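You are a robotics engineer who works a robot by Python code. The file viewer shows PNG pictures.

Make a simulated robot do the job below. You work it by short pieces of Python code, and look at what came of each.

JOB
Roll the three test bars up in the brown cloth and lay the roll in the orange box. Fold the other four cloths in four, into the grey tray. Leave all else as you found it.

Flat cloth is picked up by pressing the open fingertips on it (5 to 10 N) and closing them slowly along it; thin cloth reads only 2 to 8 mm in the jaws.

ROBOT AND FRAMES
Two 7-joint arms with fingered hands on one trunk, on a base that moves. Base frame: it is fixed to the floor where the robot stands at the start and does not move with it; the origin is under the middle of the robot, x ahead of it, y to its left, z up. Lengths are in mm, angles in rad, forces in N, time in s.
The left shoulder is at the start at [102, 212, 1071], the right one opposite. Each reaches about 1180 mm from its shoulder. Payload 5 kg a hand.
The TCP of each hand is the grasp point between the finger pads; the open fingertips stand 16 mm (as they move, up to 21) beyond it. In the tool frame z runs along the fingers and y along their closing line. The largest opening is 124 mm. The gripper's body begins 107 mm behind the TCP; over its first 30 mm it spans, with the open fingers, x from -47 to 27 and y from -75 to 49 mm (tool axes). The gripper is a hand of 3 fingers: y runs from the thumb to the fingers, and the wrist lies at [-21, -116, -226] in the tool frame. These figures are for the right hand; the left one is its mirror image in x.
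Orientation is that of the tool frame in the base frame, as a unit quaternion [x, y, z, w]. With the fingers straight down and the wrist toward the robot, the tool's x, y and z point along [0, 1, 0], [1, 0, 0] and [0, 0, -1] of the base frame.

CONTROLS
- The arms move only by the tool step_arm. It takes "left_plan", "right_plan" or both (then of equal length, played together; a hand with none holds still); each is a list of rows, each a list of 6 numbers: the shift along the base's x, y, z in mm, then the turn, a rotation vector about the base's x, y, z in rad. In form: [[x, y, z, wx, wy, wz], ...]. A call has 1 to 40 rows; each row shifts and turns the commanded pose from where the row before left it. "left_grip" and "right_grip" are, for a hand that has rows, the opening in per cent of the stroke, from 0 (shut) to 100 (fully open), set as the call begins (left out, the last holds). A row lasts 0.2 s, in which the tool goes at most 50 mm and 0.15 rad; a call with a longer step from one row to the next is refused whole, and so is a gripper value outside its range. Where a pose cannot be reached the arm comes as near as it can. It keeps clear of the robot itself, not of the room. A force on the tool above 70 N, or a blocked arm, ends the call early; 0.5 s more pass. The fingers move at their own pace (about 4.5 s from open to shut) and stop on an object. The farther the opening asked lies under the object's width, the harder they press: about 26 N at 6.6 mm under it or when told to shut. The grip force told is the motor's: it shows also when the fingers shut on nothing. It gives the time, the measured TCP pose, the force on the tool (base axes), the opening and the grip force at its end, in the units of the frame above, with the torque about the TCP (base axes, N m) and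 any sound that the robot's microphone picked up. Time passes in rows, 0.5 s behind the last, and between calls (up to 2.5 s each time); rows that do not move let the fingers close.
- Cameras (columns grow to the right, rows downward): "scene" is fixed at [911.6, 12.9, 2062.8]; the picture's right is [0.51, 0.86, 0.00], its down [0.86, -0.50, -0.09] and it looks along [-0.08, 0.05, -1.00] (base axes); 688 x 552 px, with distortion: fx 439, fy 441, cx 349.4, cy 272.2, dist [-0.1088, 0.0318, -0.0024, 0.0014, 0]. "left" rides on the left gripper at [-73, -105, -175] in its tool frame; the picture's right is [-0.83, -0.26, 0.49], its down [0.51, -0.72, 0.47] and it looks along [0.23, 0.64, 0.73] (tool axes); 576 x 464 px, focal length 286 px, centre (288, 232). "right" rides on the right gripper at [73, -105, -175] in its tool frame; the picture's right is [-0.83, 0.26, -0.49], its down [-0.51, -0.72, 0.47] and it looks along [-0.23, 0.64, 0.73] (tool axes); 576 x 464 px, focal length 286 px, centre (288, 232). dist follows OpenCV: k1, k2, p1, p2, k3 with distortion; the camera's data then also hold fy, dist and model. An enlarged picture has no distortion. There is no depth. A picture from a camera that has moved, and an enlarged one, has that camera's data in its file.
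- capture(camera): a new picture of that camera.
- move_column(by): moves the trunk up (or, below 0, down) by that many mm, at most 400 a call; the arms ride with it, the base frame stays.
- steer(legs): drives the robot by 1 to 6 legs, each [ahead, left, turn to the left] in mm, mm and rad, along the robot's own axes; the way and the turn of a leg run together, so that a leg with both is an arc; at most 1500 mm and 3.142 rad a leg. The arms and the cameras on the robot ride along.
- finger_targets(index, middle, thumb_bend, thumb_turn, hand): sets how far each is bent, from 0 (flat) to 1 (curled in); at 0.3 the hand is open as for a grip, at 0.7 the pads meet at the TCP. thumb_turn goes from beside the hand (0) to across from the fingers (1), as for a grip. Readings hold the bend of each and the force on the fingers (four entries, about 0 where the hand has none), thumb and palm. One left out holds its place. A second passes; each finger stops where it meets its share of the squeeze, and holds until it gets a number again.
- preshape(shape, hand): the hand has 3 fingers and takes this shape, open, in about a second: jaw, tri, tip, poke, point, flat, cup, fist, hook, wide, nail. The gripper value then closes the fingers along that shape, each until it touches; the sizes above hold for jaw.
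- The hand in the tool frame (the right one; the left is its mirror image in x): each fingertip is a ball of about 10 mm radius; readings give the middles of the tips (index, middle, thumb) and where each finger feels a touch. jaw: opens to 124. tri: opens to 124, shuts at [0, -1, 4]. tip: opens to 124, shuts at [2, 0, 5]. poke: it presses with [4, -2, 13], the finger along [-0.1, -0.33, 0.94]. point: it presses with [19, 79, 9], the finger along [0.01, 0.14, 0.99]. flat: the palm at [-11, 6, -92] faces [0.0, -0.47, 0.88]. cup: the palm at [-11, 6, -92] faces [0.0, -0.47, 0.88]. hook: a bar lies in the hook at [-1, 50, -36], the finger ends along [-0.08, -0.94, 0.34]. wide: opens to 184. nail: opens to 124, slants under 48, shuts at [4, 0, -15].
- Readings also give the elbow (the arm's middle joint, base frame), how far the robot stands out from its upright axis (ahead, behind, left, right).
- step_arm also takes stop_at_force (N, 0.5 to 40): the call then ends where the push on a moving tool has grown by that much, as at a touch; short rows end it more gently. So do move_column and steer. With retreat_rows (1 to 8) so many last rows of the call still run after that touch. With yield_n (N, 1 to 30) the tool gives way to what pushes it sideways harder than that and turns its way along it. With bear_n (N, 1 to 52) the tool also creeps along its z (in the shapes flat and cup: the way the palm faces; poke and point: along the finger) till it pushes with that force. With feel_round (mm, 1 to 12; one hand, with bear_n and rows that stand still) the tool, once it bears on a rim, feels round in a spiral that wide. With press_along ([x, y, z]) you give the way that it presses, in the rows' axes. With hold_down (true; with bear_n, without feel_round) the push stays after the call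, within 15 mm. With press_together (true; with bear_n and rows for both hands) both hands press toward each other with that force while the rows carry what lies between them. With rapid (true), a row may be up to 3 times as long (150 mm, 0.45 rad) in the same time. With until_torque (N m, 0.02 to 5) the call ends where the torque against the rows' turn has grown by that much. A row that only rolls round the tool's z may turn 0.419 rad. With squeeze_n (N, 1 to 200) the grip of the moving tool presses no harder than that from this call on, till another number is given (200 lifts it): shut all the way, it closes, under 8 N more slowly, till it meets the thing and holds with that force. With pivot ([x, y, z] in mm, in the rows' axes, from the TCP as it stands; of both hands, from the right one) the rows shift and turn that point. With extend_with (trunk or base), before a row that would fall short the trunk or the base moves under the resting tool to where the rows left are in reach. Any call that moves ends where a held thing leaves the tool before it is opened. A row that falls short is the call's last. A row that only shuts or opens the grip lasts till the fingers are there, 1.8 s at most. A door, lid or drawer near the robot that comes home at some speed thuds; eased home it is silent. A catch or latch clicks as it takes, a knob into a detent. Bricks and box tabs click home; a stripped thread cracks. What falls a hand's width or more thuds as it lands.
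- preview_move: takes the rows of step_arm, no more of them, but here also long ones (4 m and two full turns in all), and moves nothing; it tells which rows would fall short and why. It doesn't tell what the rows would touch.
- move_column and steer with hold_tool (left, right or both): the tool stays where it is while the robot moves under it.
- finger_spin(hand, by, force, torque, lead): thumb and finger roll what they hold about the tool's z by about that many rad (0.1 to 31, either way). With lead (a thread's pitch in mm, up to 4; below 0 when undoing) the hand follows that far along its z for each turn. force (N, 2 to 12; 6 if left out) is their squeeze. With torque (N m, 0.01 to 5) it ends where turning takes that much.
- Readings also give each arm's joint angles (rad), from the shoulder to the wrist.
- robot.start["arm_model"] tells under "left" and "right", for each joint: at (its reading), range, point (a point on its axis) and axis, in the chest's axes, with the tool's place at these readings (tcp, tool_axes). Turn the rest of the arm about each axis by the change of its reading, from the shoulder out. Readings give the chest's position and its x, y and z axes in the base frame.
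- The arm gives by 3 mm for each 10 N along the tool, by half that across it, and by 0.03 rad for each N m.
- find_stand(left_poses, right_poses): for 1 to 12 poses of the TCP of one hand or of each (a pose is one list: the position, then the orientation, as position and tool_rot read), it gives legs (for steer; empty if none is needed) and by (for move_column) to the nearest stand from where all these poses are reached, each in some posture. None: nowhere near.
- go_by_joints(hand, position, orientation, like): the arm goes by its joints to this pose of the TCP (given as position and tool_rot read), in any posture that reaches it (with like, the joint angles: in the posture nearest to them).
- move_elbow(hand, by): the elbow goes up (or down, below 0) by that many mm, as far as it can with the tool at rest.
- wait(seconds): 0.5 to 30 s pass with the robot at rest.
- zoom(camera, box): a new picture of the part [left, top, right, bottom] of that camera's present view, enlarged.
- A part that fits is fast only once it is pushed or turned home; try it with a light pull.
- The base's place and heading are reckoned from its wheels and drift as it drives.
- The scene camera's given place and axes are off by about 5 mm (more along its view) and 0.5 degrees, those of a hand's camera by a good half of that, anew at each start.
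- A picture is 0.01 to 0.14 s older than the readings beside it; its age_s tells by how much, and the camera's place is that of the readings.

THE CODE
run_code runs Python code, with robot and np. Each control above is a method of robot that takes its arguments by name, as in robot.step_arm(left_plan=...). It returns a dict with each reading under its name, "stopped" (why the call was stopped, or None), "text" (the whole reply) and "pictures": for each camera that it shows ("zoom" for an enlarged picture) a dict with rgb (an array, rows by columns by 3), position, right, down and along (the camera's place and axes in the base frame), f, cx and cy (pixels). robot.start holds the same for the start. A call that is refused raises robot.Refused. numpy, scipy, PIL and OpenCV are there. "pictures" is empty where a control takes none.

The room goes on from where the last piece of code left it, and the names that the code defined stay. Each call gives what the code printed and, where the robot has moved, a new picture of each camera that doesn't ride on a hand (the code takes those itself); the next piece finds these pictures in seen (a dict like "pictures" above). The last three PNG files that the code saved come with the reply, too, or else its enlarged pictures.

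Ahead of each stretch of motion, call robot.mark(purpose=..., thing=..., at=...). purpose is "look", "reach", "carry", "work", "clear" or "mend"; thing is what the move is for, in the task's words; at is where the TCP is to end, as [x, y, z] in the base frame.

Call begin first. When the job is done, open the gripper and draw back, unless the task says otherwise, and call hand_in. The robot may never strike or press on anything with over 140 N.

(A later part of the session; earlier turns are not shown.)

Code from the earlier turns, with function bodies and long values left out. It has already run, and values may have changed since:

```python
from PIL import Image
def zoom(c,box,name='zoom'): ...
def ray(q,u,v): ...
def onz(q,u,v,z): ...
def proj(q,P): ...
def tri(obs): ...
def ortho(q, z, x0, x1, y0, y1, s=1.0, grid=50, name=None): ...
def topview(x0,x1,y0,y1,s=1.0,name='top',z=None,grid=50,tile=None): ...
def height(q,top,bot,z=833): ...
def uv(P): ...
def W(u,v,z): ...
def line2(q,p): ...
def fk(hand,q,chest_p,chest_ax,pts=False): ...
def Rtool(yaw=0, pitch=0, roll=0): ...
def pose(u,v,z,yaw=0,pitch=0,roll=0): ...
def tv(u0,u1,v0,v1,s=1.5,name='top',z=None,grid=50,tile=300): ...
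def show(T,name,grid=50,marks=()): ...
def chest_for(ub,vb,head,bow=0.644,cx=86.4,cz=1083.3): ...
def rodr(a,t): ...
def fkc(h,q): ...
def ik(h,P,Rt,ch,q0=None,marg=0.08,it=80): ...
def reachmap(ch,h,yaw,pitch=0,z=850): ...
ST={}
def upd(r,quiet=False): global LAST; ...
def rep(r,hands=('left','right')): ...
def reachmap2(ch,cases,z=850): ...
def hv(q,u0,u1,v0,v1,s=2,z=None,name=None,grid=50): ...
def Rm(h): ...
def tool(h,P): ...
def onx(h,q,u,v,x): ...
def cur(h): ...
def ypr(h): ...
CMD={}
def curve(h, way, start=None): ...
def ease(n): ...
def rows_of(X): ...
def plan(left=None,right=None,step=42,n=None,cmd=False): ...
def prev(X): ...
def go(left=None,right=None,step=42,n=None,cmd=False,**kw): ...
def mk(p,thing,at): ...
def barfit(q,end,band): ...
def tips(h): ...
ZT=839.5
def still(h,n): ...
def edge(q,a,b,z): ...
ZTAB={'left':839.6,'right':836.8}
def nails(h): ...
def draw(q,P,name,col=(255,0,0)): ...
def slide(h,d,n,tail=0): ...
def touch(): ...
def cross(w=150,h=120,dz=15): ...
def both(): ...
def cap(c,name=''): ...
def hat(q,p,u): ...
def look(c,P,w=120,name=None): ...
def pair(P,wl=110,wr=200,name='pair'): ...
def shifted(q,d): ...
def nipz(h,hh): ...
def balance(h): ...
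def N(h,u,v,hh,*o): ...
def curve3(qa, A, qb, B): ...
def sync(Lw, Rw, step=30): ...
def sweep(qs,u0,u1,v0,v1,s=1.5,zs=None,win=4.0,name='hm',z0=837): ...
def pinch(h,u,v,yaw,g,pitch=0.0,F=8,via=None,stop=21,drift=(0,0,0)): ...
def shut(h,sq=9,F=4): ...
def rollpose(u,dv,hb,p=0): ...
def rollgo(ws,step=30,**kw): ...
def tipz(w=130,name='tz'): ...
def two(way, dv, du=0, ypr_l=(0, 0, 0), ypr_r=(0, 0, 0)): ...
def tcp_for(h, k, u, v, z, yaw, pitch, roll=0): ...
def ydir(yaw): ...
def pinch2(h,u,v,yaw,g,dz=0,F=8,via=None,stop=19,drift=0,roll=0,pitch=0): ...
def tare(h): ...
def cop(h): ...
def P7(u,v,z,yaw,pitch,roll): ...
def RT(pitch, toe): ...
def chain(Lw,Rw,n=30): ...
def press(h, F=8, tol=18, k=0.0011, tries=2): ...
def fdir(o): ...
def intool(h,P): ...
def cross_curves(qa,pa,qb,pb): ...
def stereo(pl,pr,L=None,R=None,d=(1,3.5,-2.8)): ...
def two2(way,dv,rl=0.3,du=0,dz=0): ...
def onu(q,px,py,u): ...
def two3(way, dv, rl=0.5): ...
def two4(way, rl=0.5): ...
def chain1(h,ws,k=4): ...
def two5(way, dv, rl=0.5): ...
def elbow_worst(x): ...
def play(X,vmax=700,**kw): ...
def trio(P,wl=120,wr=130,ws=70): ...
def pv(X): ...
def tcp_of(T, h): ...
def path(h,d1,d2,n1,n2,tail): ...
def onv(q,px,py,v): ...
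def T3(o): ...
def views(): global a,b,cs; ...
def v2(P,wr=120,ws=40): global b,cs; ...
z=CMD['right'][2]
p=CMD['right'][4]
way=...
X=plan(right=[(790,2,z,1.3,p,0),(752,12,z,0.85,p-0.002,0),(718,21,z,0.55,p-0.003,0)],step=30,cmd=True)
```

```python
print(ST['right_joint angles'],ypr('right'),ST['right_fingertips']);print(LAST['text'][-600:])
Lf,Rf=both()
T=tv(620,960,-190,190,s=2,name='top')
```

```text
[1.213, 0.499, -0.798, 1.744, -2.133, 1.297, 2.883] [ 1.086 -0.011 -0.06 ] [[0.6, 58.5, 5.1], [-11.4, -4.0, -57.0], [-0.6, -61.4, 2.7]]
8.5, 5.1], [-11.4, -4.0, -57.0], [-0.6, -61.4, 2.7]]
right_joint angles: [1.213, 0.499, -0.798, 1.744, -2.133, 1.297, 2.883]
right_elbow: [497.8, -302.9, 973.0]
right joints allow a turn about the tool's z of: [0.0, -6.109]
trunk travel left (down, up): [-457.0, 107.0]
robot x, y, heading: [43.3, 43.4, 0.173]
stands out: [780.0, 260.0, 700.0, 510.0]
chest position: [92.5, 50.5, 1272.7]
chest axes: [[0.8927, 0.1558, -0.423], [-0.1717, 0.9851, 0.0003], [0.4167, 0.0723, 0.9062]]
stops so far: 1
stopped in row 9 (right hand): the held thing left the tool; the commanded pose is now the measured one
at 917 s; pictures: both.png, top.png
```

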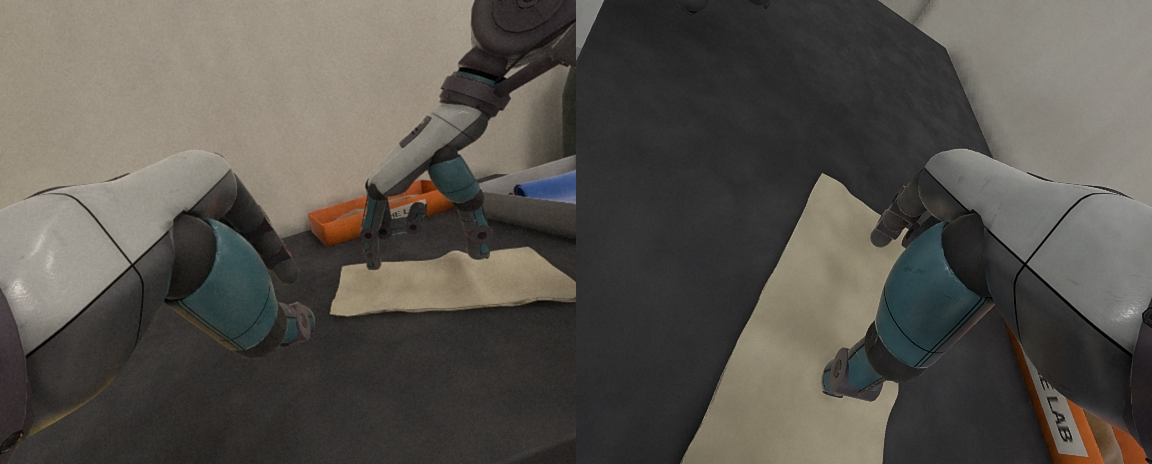

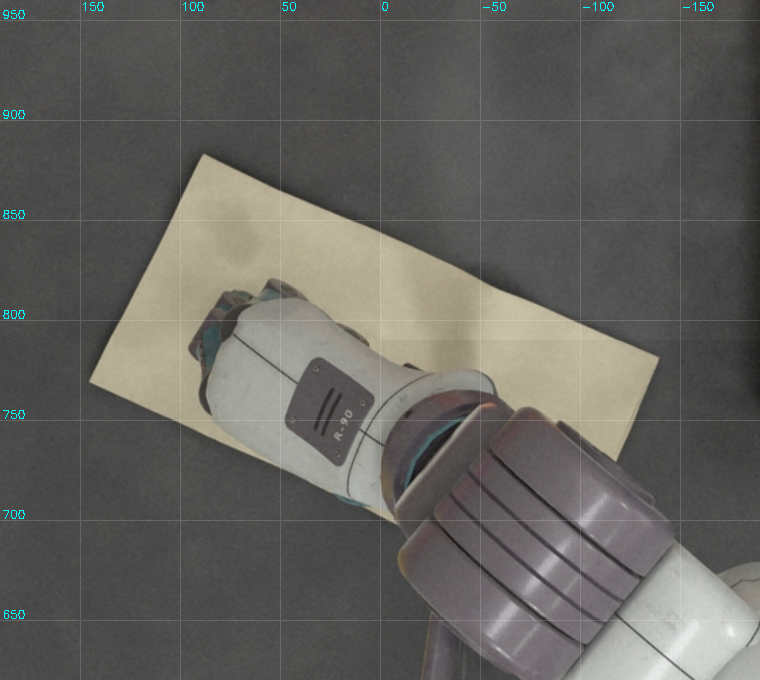

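```python
mk('mend','beige cloth strip',(781,5,950))
X=plan(right=[(783,8,950,1.2,0,0)],step=30);print(pv(X).split('\n')[0])
play(X)
from scipy.spatial.transform import Rotation as Rot
q=Rot.from_matrix(Rtool(1.14,-0.01,0)).as_quat();print(q,ST['right_tool_rot'],ST['right_joint angles'])
r=robot.go_by_joints(hand='right',position=[float(x) for x in W(781,5,935)],orientation=[float(x) for x in q],like=[1.55,0.6,-1.2,1.65,1.45,-1.25,-0.5])
upd(r);print(ST['right_joint angles'],ypr('right'))
```

```text
every row is in reach
t 918.4 stopped None
  right uvz [781.6   9.2 949.5] F [ 0.2 -0.6  0. ] gap 98.8 gf 0.0 ff [0.0, 0.0, 0.1, 0.1, 0.1, 0.1] elb [ 467. -398. 1020.]
  >> ['stops so far: 1']
[ 0.128  0.992 -0.005 -0.001] [0.094, 0.996, -0.004, 0.001] [1.342, 0.531, -0.812, 1.726, -1.909, 1.37, 2.812]
t 924.7 stopped None
  left uvz [664.6 189.8 945.2] F [ 0.3  0.  -0.3] gap 20.5 gf 0.0 ff [0.0, 0.0, 0.0, 0.0, 0.1, 0.0] elb [179. 637. 993.]
  right uvz [780.9   5.3 935.2] F [ 0.2 -0.6  0. ] gap 98.8 gf 0.0 ff [0.1, 0.0, 0.0, 0.0, 0.0, 0.0] elb [ 468. -428. 1053.]
[1.417, 0.613, -0.97, 1.744, 1.265, -1.232, -0.225] [ 1.141 -0.008  0.001]
at 925 s; pictures: scene
```

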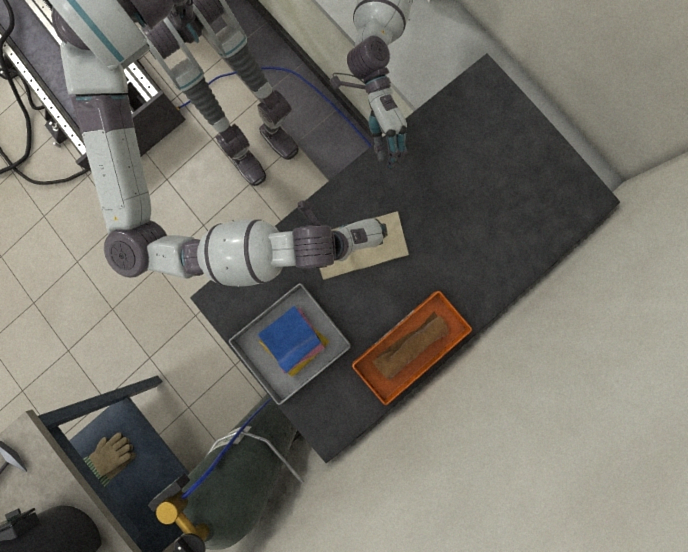

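```python
mk('reach','beige cloth strip',(781,5,855))
go(right=[(781,5,ZTAB['right']+19,1.15,-0.013,0)],step=26,quiet=True)
tare('right');y=press('right',F=4,tol=35,k=0.0002);print(y)
mk('work','beige cloth strip',(682,28,853))
z=CMD['right'][2];p=CMD['right'][4]
X=plan(right=[(763,11,z,0.7,p-0.001,0),(728,20,z,0.12,p-0.004,0),(683,28,z,-0.02,p-0.006,0)],step=30,cmd=True)
play(X,bear_n=4.5,press_along=[0,0,-1])
cop('right');print(ST['right_fingertips'])
Lf,Rf=both()
T=tv(520,860,-140,200,s=2,name='top')
```

```text
>> ['stops so far: 1']
  >> ['stops so far: 1']
   right Ftool [-0.2 -0.4 -1.2] centre x,y None z 853.3
  >> ['stops so far: 1']
   right Ftool [-0.5 -0.8 -2.8] centre x,y (np.float64(2.5), np.float64(89.9)) z 852.5
  >> ['stops so far: 1']
   right Ftool [-0.6  0.6 -4.2] centre x,y (np.float64(-0.7), np.float64(-33.3)) z 852.4
-33.3041074275599
t 931.9 stopped None
  right uvz [683.6  28.  853.5] F [ 0.6 -1.1  4.2] gap 102.3 gf 0.0 ff [0.1, 0.0, 0.0, 0.0, 0.0, 0.1] elb [ 395. -372.  924.]
  >> ['stops so far: 1']
   right Ftool [-0.4  0.4 -3.9] centre x,y (np.float64(36.0), np.float64(-22.5)) z 853.5
[[-0.4, 59.0, 4.6], [-11.4, -4.0, -57.0], [0.2, -61.5, 3.4]]
at 933 s; pictures: scene, both.png, top.png
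```

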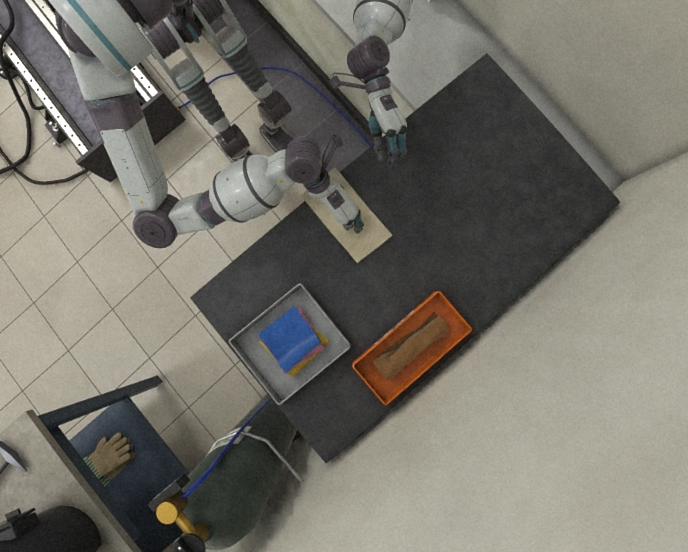

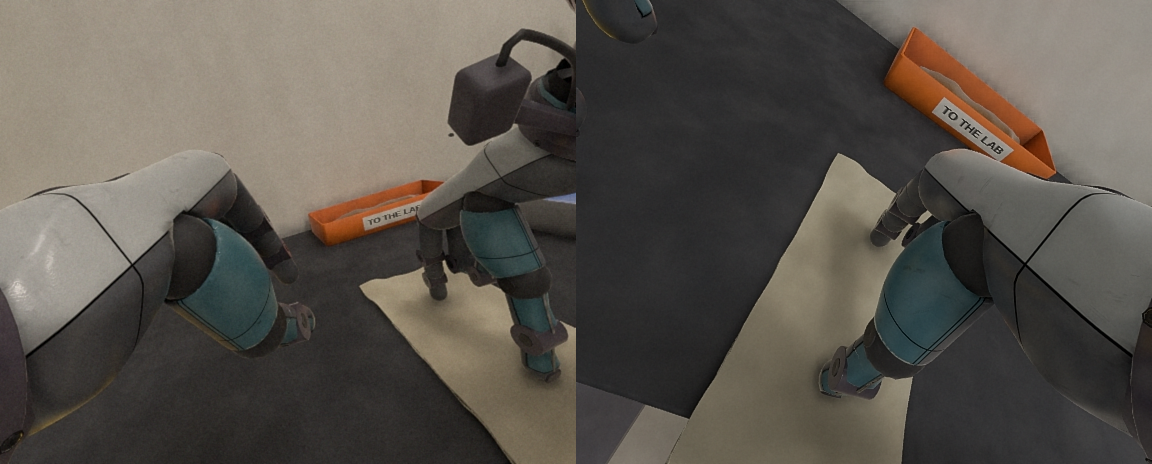

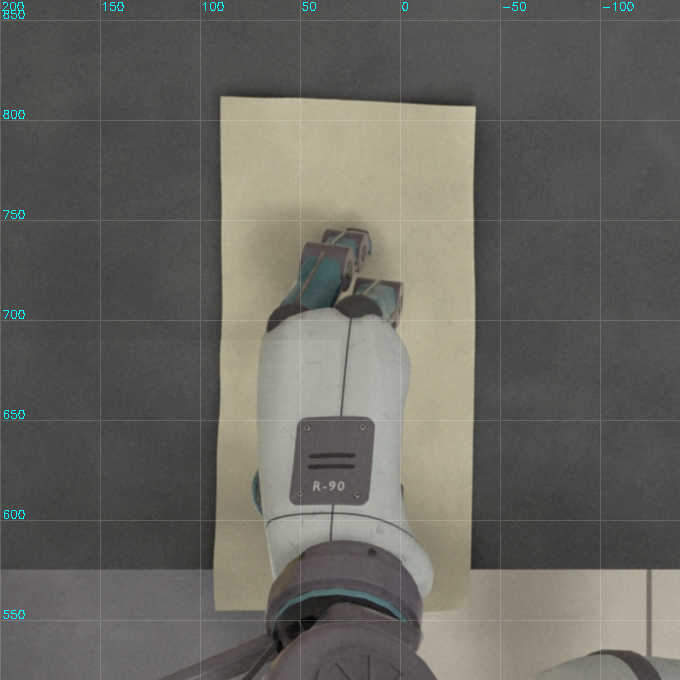

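```python
CMD['right'][2]=cur('right')[0][2]-1.0
play({'right':slide('right',[-5.5,0,0],2,0)},bear_n=4.5,press_along=[0,0,-1],quiet=True)
mk('reach','beige cloth end corners',(570,-18,838))
r=go(right=[(676,28,878,-0.02,0.03,0.02)],step=14,allow=True,quiet=True)
X=plan(left=[(590,160,925,0,0.9,-0.45),(527,103,875,0,1.15,-0.5),(520,82,843,0,1.2,-0.5)],
       right=[(645,15,900,0,0.3,0.18),(565,-12,895,0,0.85,0.42),(522,-20,865,0,1.15,0.5),(520,-20,840,0,1.2,0.5)],step=42)
print(len(X['left']),elbow_worst(X['left']).max().round())
play(X,lg=54,rg=54)
print(ST['left_joint angles'],ST['right_joint angles'])
a=look('left',W(565,-5,828),130);b=look('right',W(565,62,828),130)
Image.fromarray(np.hstack([a['rgb'],b['rgb']])).save('pair.png')
cs=shifted(zoom('scene',[295,160,355,215],'s'),(5,2,0))
T=tv(520,860,-140,200,s=2,name='top')
```

```text
>> ['stops so far: 1']
  >> ['stops so far: 1']
13 687.0
t 938.5 stopped None
  left uvz [519.8  81.9 843.2] F [ 0.7 -0.2  0.1] gap 51.3 gf 0.1 ff [0.0, 0.0, 0.0, 0.0, 0.1, 0.1] elb [-115.  346.  857.]
  right uvz [519.7 -20.3 839.1] F [ 0.6 -1.9  0.6] gap 54.5 gf 0.0 ff [0.0, 0.1, 0.0, 0.0, 0.0, 0.0] elb [  93. -517.  926.]
  >> ['stops so far: 1']
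[-0.157, 0.229, -0.241, 2.159, -0.168, 0.365, 0.414] [0.305, 0.848, -0.958, 2.152, -1.895, -0.841, 2.375]
at 939 s; pictures: scene, pair.png, s.png, top.png
```

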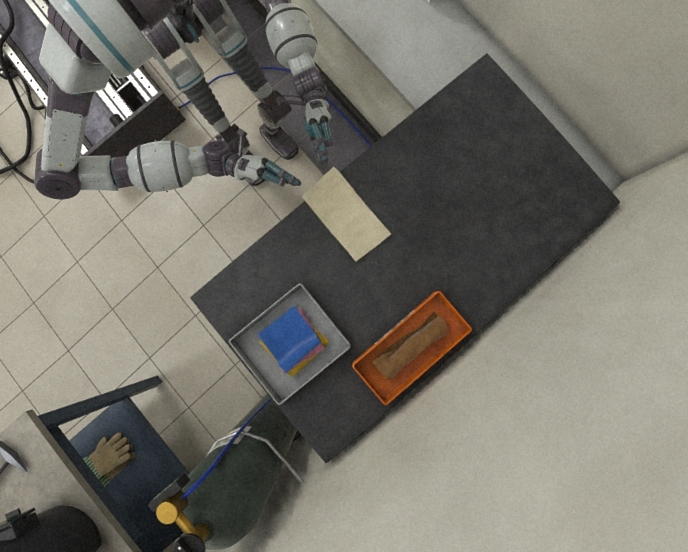

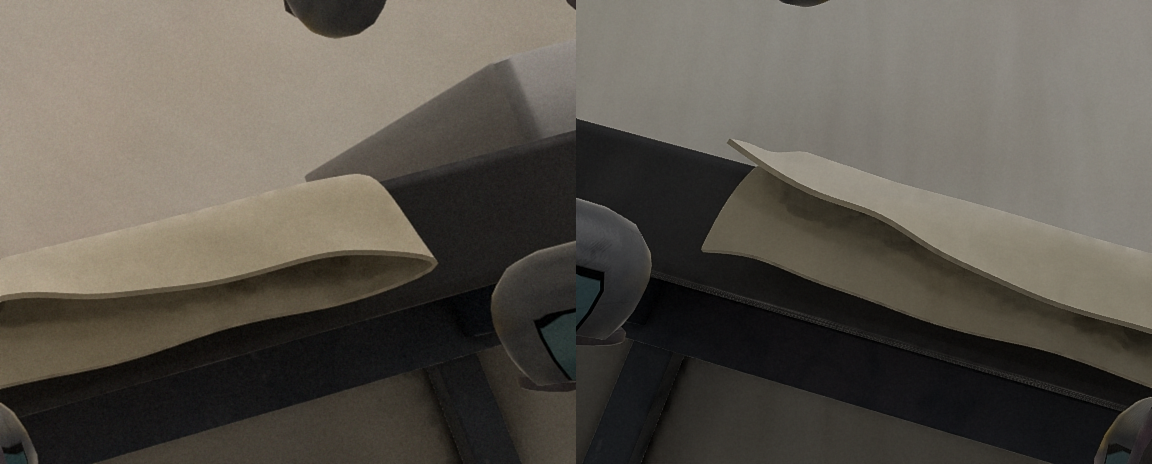

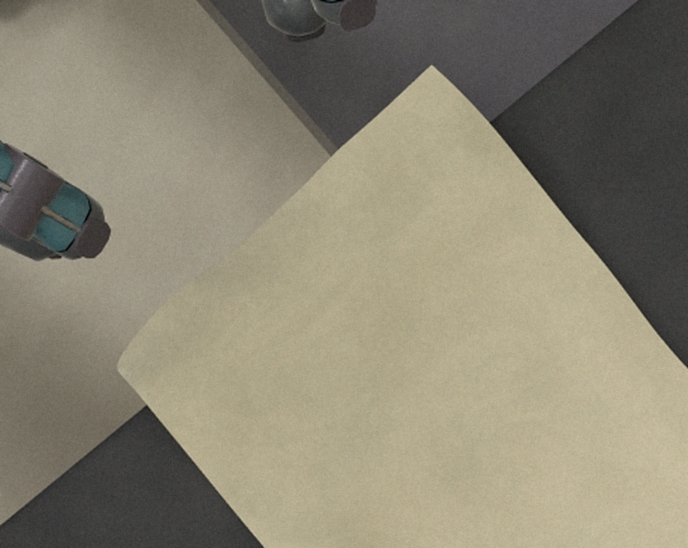

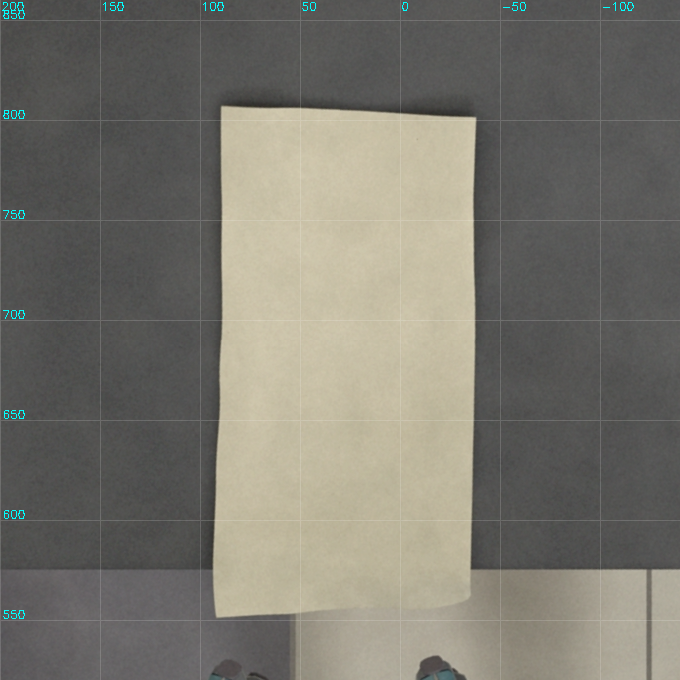

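```python
print(onu(b,127,250,566),onu(a,437,265,565),onu(a,330,302,566),onu(b,200,266,566))
L,R=two2([(568,32,3,1.2),(595,32,45,1.08),(680,30,135,.78),(760,10,245,.5),(788,-95,322,.35),(790,-250,328,.25),(785,-307,305,.22)],102,rl=0.5)
X=sync(L,R,step=40);t=pv(X).split('\n')[0];print(len(X['left']),t)
assert t.startswith('every')
def tcp2(T,h):
    s=1 if h=='left' else -1
    return (T[0]+11,82 if h=='left' else -19,T[1]+36+(3 if h=='left' else 0),0,1.2,-0.5*s)
X=sync([tcp2(T,'left') for T in [(545,798),(573,798)]],[tcp2(T,'right') for T in [(545,798),(573,798)]],step=16)
play(X,quiet=True)
X=sync([tcp2(T,'left') for T in [(570,803),(566,810),(564,817)]],[tcp2(T,'right') for T in [(570,803),(566,810),(564,817)]],step=7)
play(X)
a=look('left',W(570,-5,828),150);b=look('right',W(570,72,828),150)
Image.fromarray(np.hstack([a['rgb'],b['rgb']])).save('pair.png')
cs=zoom('scene',[295,160,355,215],'s')
```

```text
[566.   95.3 816.5] [565.  -33.2 814.8] [566.   -8.9 813.4] [566.   78.8 817.4]
21 every row is in reach
  >> ['stops so far: 1']
t 941.6 stopped None
  left uvz [575.7  81.4 855.9] F [ 0.5  0.  -0.1] gap 51.3 gf 0.1 ff [0.0, 0.0, 0.0, 0.0, 0.0, 0.0] elb [-58. 356. 831.]
  right uvz [575.1 -18.5 852.8] F [ 0.9 -2.1  0.6] gap 54.5 gf 0.0 ff [0.0, 0.0, 0.1, 0.1, 0.0, 0.0] elb [ 122. -506.  914.]
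  >> ['stops so far: 1']
at 942 s; pictures: scene, pair.png, s.png
```

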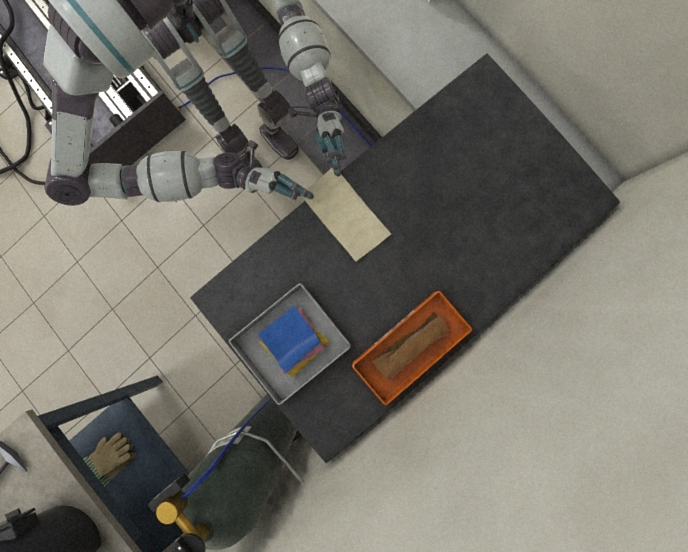

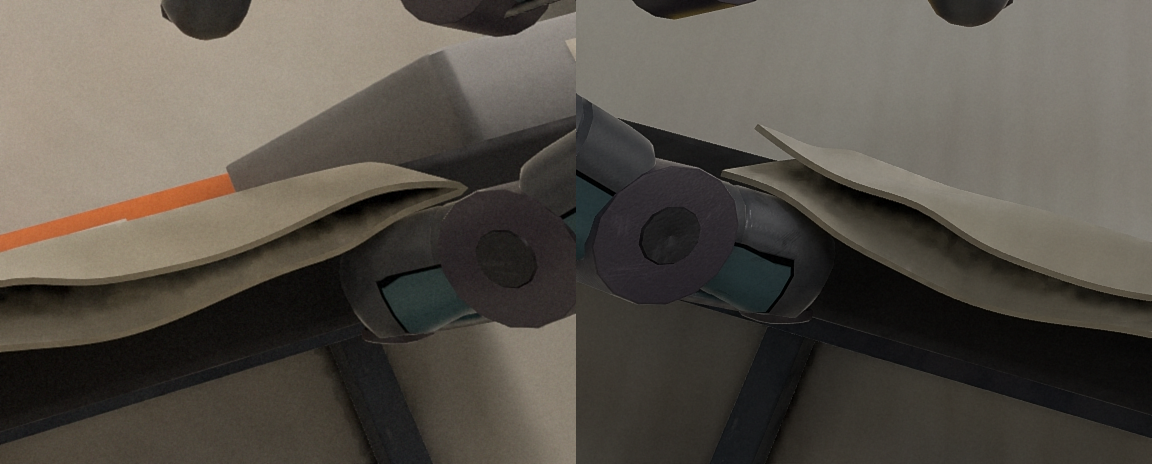

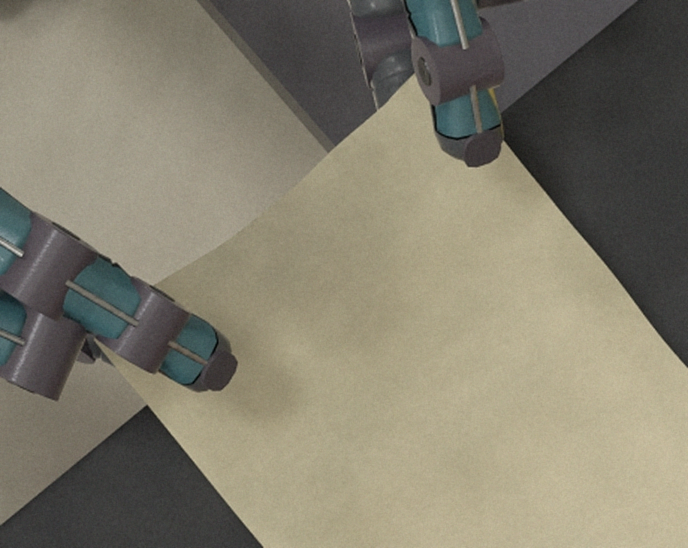

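```python
X={'left':path('left',[-3,0,-4],[-7,0,-10],4,5,3),'right':path('right',[-4,0,-4],[-9,0,-10],4,5,3)}
play(X,lg=0,rg=0,squeeze_n=11)
print(ST['left_fingertips'],ST['right_fingertips'])
a=look('left',W(565,-5,838),150);b=look('right',W(565,72,838),150)
Image.fromarray(np.hstack([a['rgb'],b['rgb']])).save('pair.png')
cs=zoom('scene',[295,160,355,215],'s')
```

```text
t 944.5 stopped None
  left uvz [568.6  82.6 846.1] F [ 0.6 -0.3  0.6] gap 0.0 gf 10.8 ff [0.0, 0.0, 0.1, 0.0, 0.0, 0.0] elb [-66. 354. 834.]
  right uvz [565.9 -18.5 842.3] F [ 0.6 -1.5  0.9] gap 0.0 gf 10.7 ff [0.0, 0.0, 0.0, 0.0, 0.0, 0.0] elb [ 117. -506.  914.]
  >> ['stops so far: 1']
[[-5.2, 6.0, 5.6], [13.1, -5.0, -64.9], [0.4, -14.7, 4.6]] [[4.0, 9.3, 6.7], [-12.9, -4.9, -60.3], [0.4, -11.3, 4.7]]
at 946 s; pictures: scene, pair.png, s.png
```

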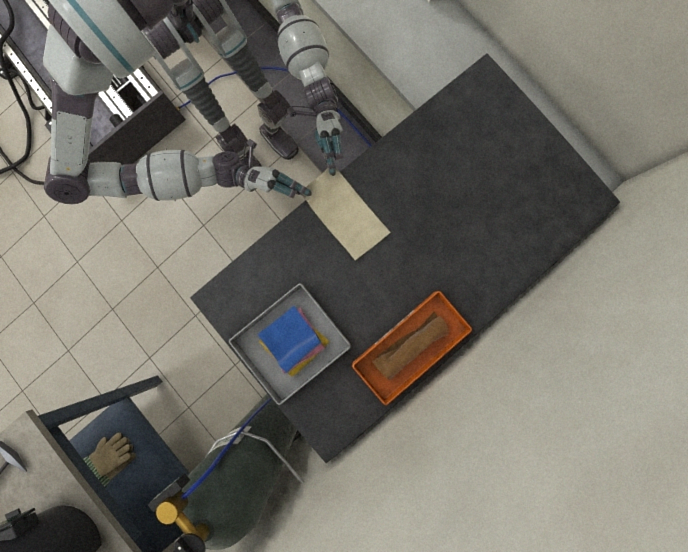

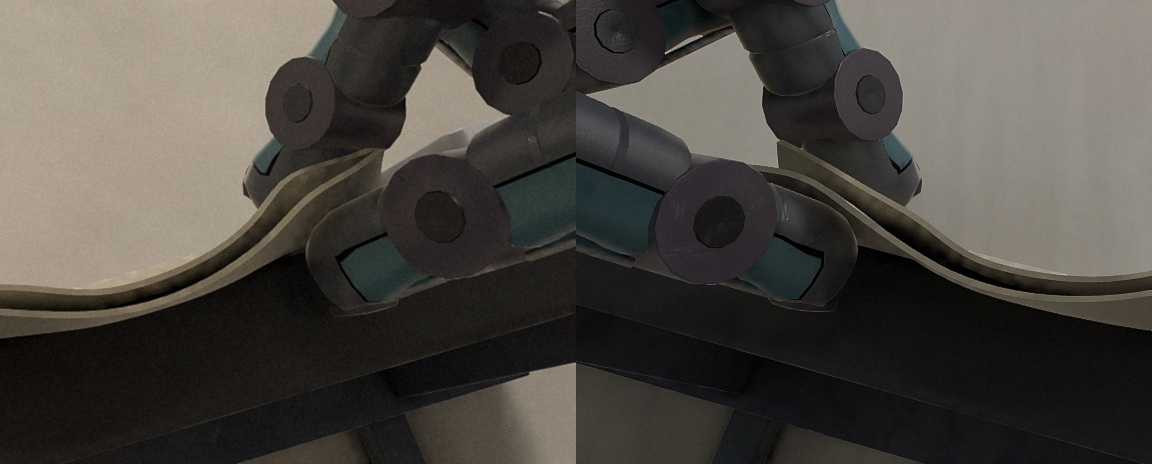

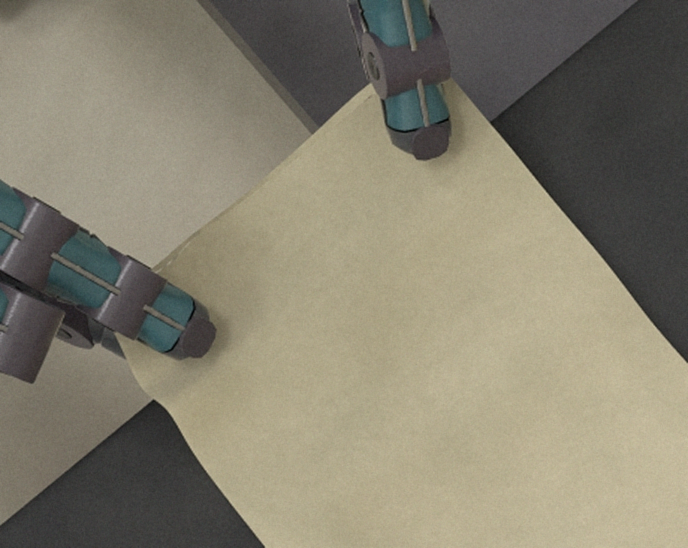

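```python
mk('carry','beige cloth',(783,-256,1143))
L,R=two2([(597,32,45,1.08),(680,30,135,.78),(760,10,245,.5),(786,-95,322,.35),(788,-250,326,.25),(783,-307,303,.2)],101,rl=0.5)
X=sync(L,R,step=36);print(len(X['left']))
play(X,hold=3)
print(ST['left_joint angles'],ST['right_joint angles'])
Lf,Rf=both()
```

```text
22
t 951.4 stopped None
  left uvz [ 783.4 -257.4 1142.2] F [ 0.3 -0.6 -0.1] gap 0.0 gf 4.4 ff [0.1, 0.0, 0.1, 0.0, 0.0, 0.1] elb [ 545.  221. 1049.]
  right uvz [ 782.4 -357.5 1140.7] F [ 0.5 -0.7  0.6] gap 0.0 gf 5.1 ff [0.0, 0.0, 0.1, 0.0, 0.0, 0.0] elb [ 225. -642. 1222.]
  >> ['stops so far: 1']
[1.497, 0.009, -0.927, 1.77, 0.353, -1.527, 1.307] [1.433, 1.386, -0.841, 1.881, 1.566, -0.789, 0.564]
at 952 s; pictures: scene, both.png
```

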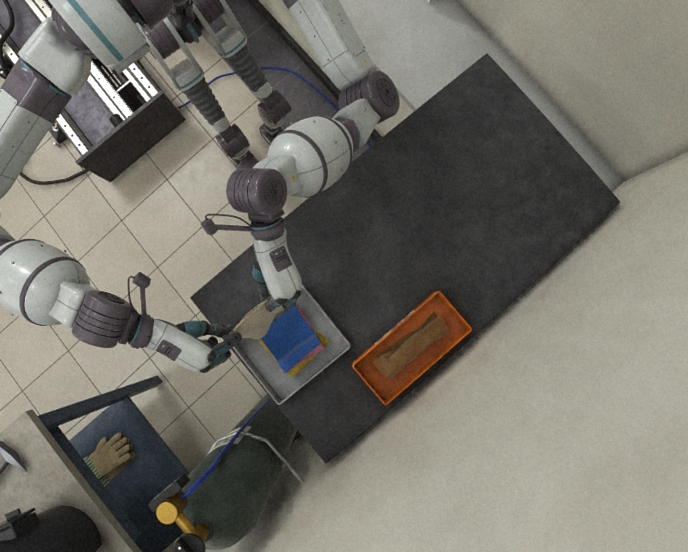

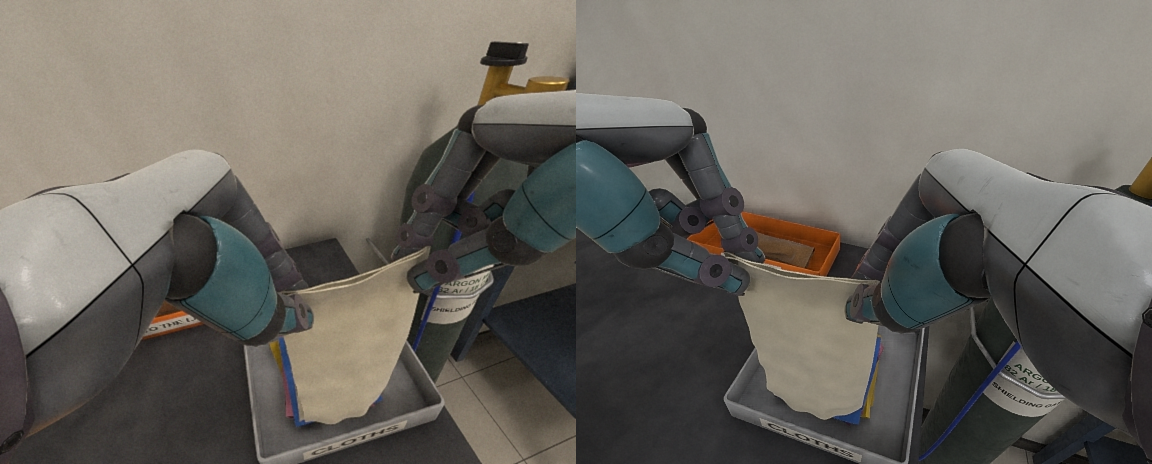

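```python
a,b=pair(W(790,-307,890),wl=130,wr=130)
cs=shifted(zoom('scene',[235,285,330,360],'s'),(5,2,0))
```

```text
at 956 s; pictures: pair.png, s.png
```

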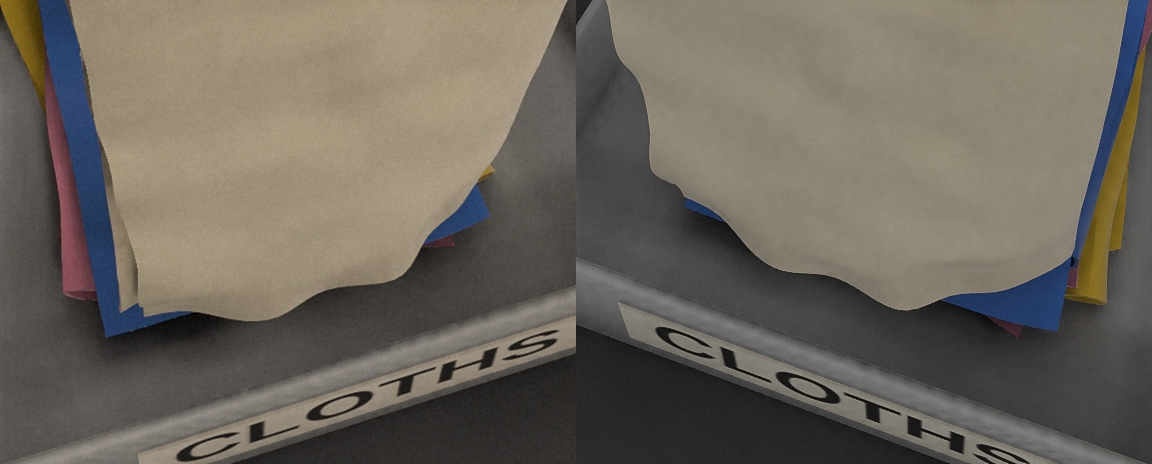

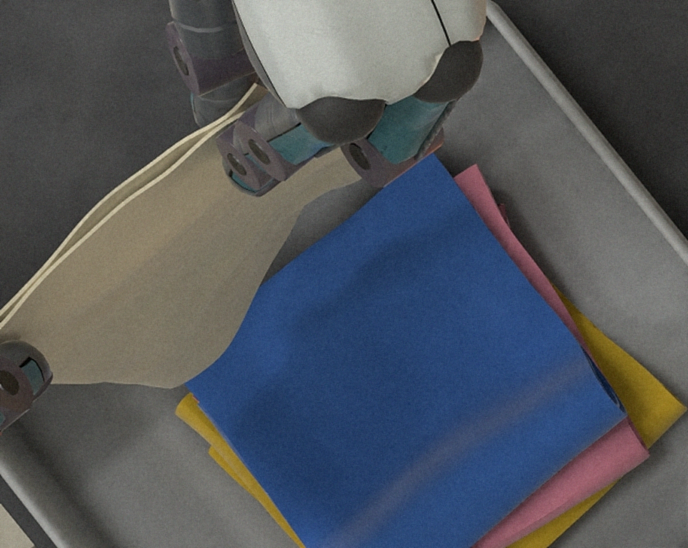

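```python
print('blue NL',stereo((106,337),(108,207),a,b),'blue NR',stereo((487,216),(483,331),a,b))
print('beige upperL',stereo((144,316),(104,187),a,b),stereo((144,316),(78,172),a,b),'lowerL',stereo((122,311),(78,172),a,b))
print('bumps',stereo((265,320),(205,270),a,b),stereo((400,277),(327,309),a,b))
print('R',T3([(b,497,250),(cs,178,387)]),T3([(a,478,180),(b,497,250)]))
print('blue far L',uv(onz(cs,627,415,885)))
for z in (893,900): print(z,uv(onz(a,144,316,z)).round(),uv(onz(a,122,311,z)).round(),uv(onz(b,497,250,z)).round(),uv(onz(cs,178,387,z)).round())
```

```text
blue NL (array([ 790.3, -243.9,  862.2]), [1.2, 1.2]) blue NR (array([ 789.7, -368.9,  863.1]), [1.6, 1.6])
beige upperL (array([ 778.1, -254.3,  908.9]), [2.3, 2.3]) (array([ 770.7, -253.2,  932.7]), [2.8, 2.8]) lowerL (array([ 776.9, -248.5,  918.7]), [1.6, 1.6])
bumps (array([ 772.5, -287.7,  892. ]), [1.4, 1.4]) (array([ 769.4, -326.3,  902.1]), [1.7, 1.7])
R (array([ 801. , -368. ,  897.6]), [0.0, 0.0]) (array([ 794.7, -367.3,  894.8]), [7.0, 7.0])
blue far L [ 916.078 -249.345  885.   ]
893 [ 781. -259.  893.] [ 784. -253.  893.] [ 803. -368.  893.] [ 801. -369.  893.]
900 [ 779. -258.  900.] [ 781. -253.  900.] [ 800. -368.  900.] [ 801. -368.  900.]
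at 956 s; pictures: none, as the robot has not moved
```

```python
mk('work','beige cloth, second fold',(944,-256,995))
L,R=two5([(792,-306,289,.19,-0.08),(804,-306,277,.18,-0.1),(831,-307,256,.16,-0.09),(869,-307,225,.13,-0.06),(913,-307,189,.1,-0.03),(944,-307,157,.08,-0.01)],101)
play(sync(L,R,step=20))
Lf,Rf=both()
T=tv(720,1010,-470,-160,s=2,name='top',z=ZT+42)
```

```text
t 959.1 stopped None
  left uvz [ 943.9 -257.3  996.2] F [ 0.1 -3.4  0.2] gap 0.0 gf 11.1 ff [0.0, 0.0, 0.1, 0.0, 0.0, 0.0] elb [ 549.  206. 1059.]
  right uvz [ 943.7 -356.8  992.8] F [-0.   2.1  0.6] gap 0.0 gf 10.8 ff [0.0, 0.0, 0.1, 0.0, 0.0, 0.1] elb [ 378. -559. 1134.]
  >> ['stops so far: 1']
at 960 s; pictures: scene, both.png, top.png
```

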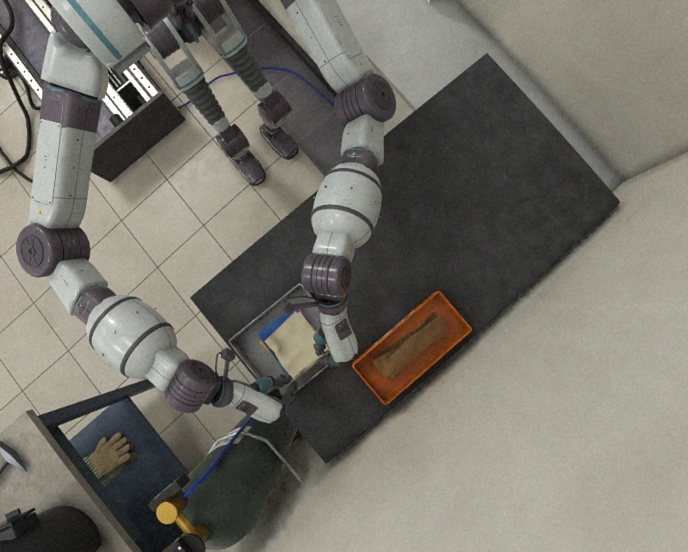

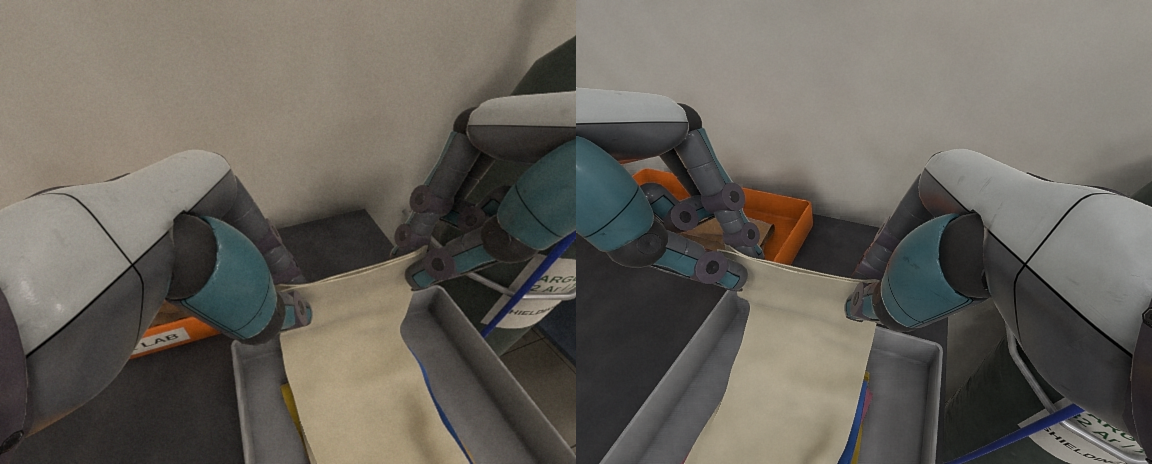

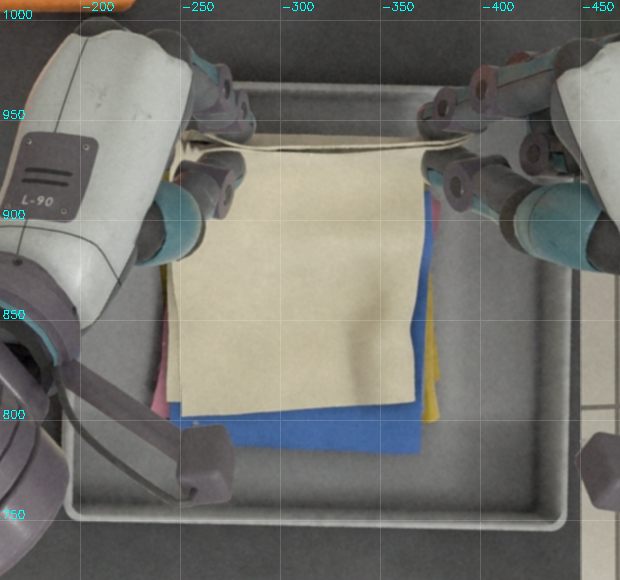

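```python
mk('work','beige cloth, second fold',(862,-256,916))
L,R=two5([(925,-306,152,.12,0),(899,-305,137,.22,0.01),(878,-305,110,.35,0.01),(867,-304,89,.42,0.02),(862,-304,76,.45,0.02)],98)
play(sync(L,R,step=20))
Lf,Rf=both()
a=look('left',W(875,-355,900),140);b=look('right',W(875,-255,900),140)
Image.fromarray(np.hstack([a['rgb'],b['rgb']])).save('pair.png')
T=tv(720,1010,-470,-160,s=2,name='top',z=ZT+52)
```

```text
t 962.0 stopped None
  left uvz [ 861.8 -254.3  914.5] F [ 0.2 -2.4 -0.1] gap 0.0 gf 11.0 ff [0.0, 0.0, 0.1, 0.1, 0.0, 0.0] elb [479. 257. 949.]
  right uvz [ 863.3 -353.8  912.5] F [0.6 0.1 0.7] gap 0.0 gf 11.1 ff [0.0, 0.0, 0.1, 0.0, 0.1, 0.0] elb [ 263. -609. 1113.]
  >> ['stops so far: 1']
at 964 s; pictures: scene, both.png, pair.png, top.png
```

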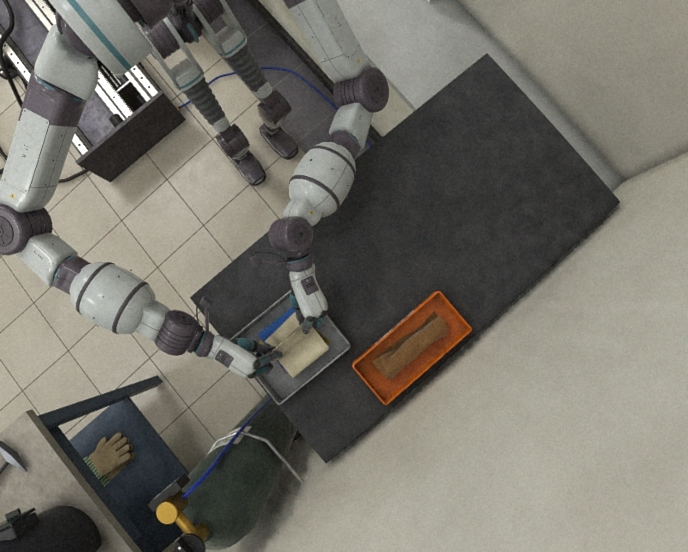

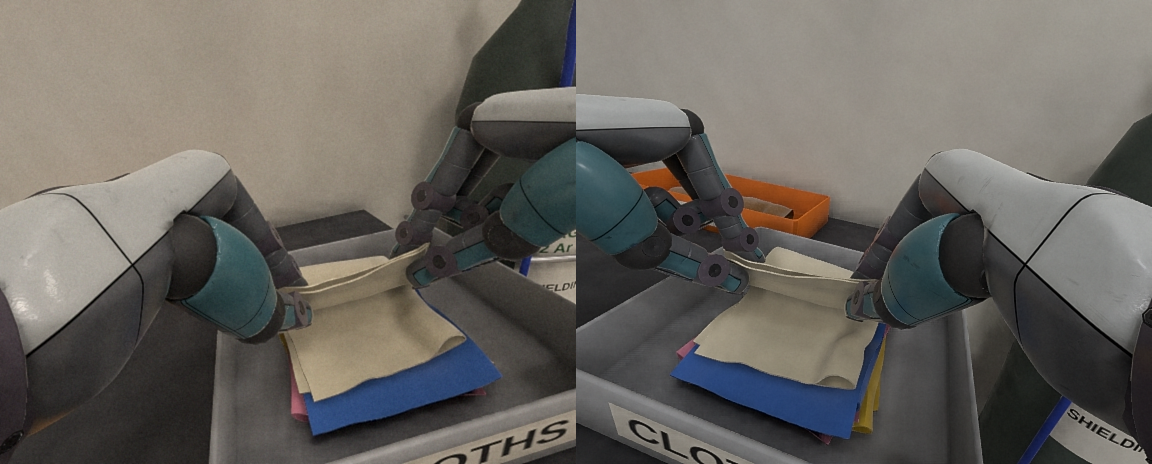

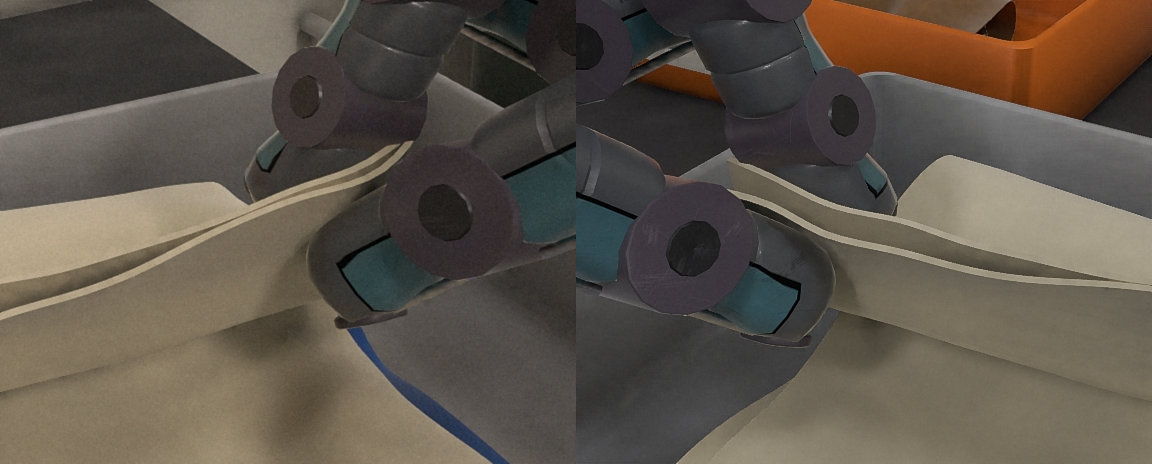

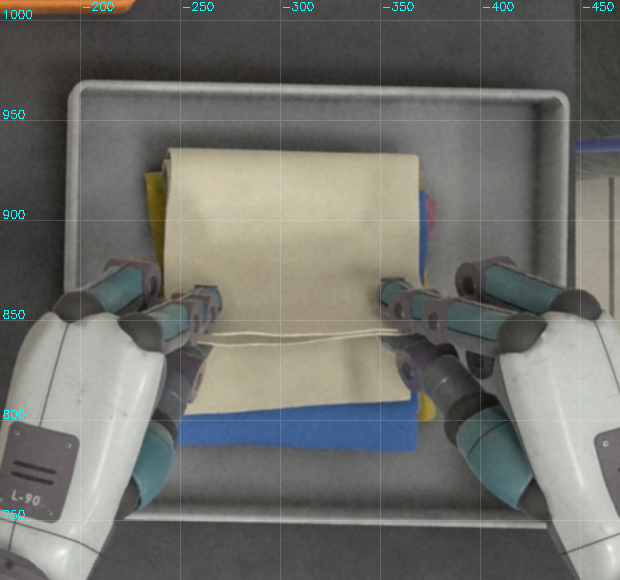

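```python
print('right edge',[onv(a,*p,-368) for p in [(218,183),(240,198),(312,300),(412,143)]])
print('left edge',[onv(b,*p,-242) for p in [(372,156),(350,170),(322,205),(258,310),(153,162)]])
print('bottom',stereo((313,401),(695-576,353),Lf,Rf),stereo((466,337),(855-576,386),Lf,Rf))
```

```text
right edge [array([ 928.1, -368. ,  881.8]), array([ 917.3, -368. ,  883.1]), array([ 886.1, -368. ,  873. ]), array([ 856.3, -368. ,  926.9])]
left edge [array([ 932.3, -242. ,  888.8]), array([ 921.6, -242. ,  889.8]), array([ 909. , -242. ,  886.3]), array([ 883. , -242. ,  872.4]), array([ 852.1, -242. ,  924.6])]
bottom (array([ 807.3, -250.1,  865.5]), [0.5, 0.5]) (array([ 814.4, -362.7,  874.5]), [0.7, 0.7])
at 964 s; pictures: none, as the robot has not moved
```

```python
L,R=two5([(855,-304,72,.47,0.02)],98)
play(sync(L,R,step=6),quiet=True)
mk('clear','beige cloth',(810,-225,985))
play({'left':still('left',4),'right':still('right',4)},lg=20,rg=20,quiet=True)
L,R=two4([(835,-304,79,.47,0,110),(820,-304,108,.46,0,136),(808,-304,146,.42,0,160)])
play(sync(L,R,step=16))
Lf,Rf=both()
T=tv(720,1010,-470,-160,s=2,name='top',z=ZT+48)
```

```text
>> ['stops so far: 1']
  >> ['stops so far: 1']
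t 971.6 stopped None
  left uvz [ 807.7 -224.   984.7] F [ 0.3 -0.4  0.3] gap 20.2 gf 0.1 ff [0.1, 0.0, 0.0, 0.0, 0.1, 0.0] elb [485. 296. 960.]
  right uvz [ 807.9 -383.7  983.2] F [ 0.6 -1.9  0.7] gap 22.4 gf 0.1 ff [0.0, 0.1, 0.0, 0.0, 0.1, 0.0] elb [ 209. -641. 1180.]
  >> ['stops so far: 1']
at 972 s; pictures: scene, both.png, top.png
```

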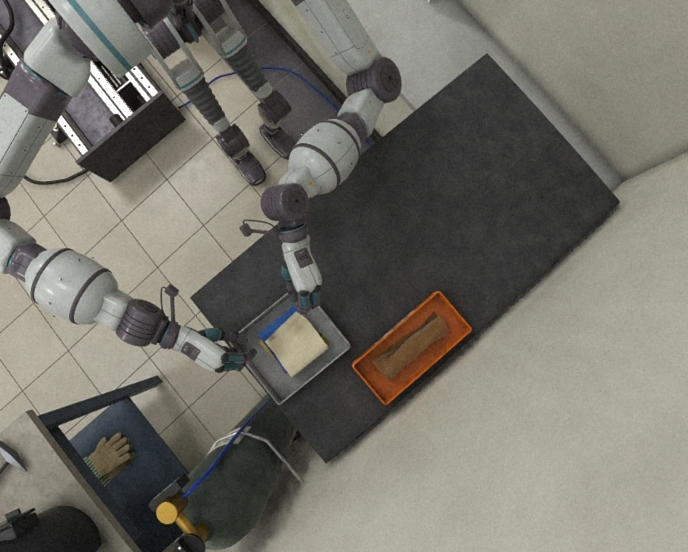

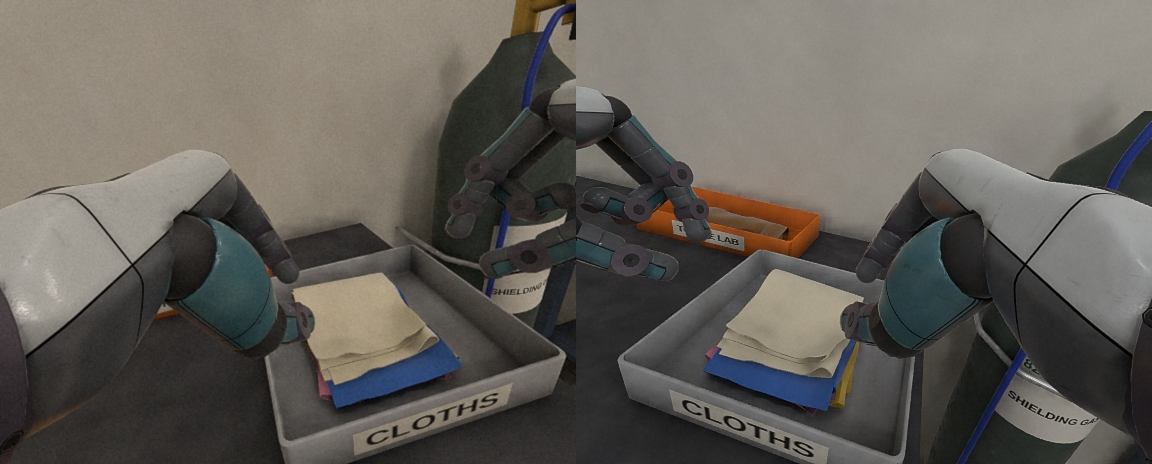

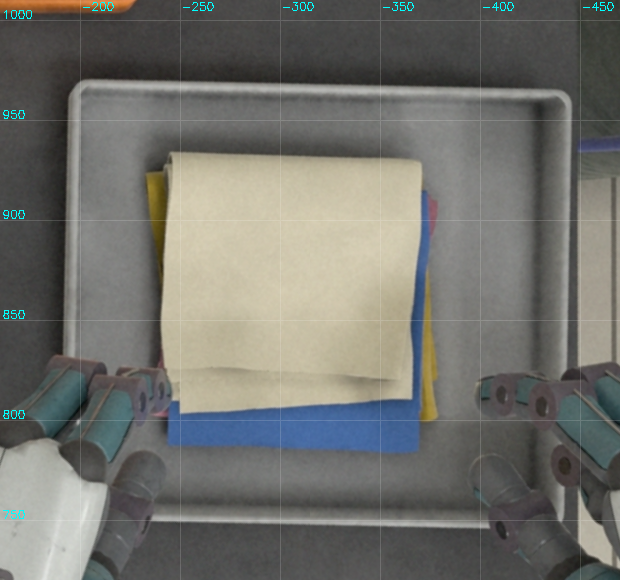

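```python
a,b=pair(W(850,-307,875),wl=210,wr=210)
T=tv(960,1160,-260,120,s=2,name='top',z=ZT+25)
c=look('right',W(1060,-70,865),200,'box')
```

```text
at 972 s; pictures: pair.png, top.png, box.png
```

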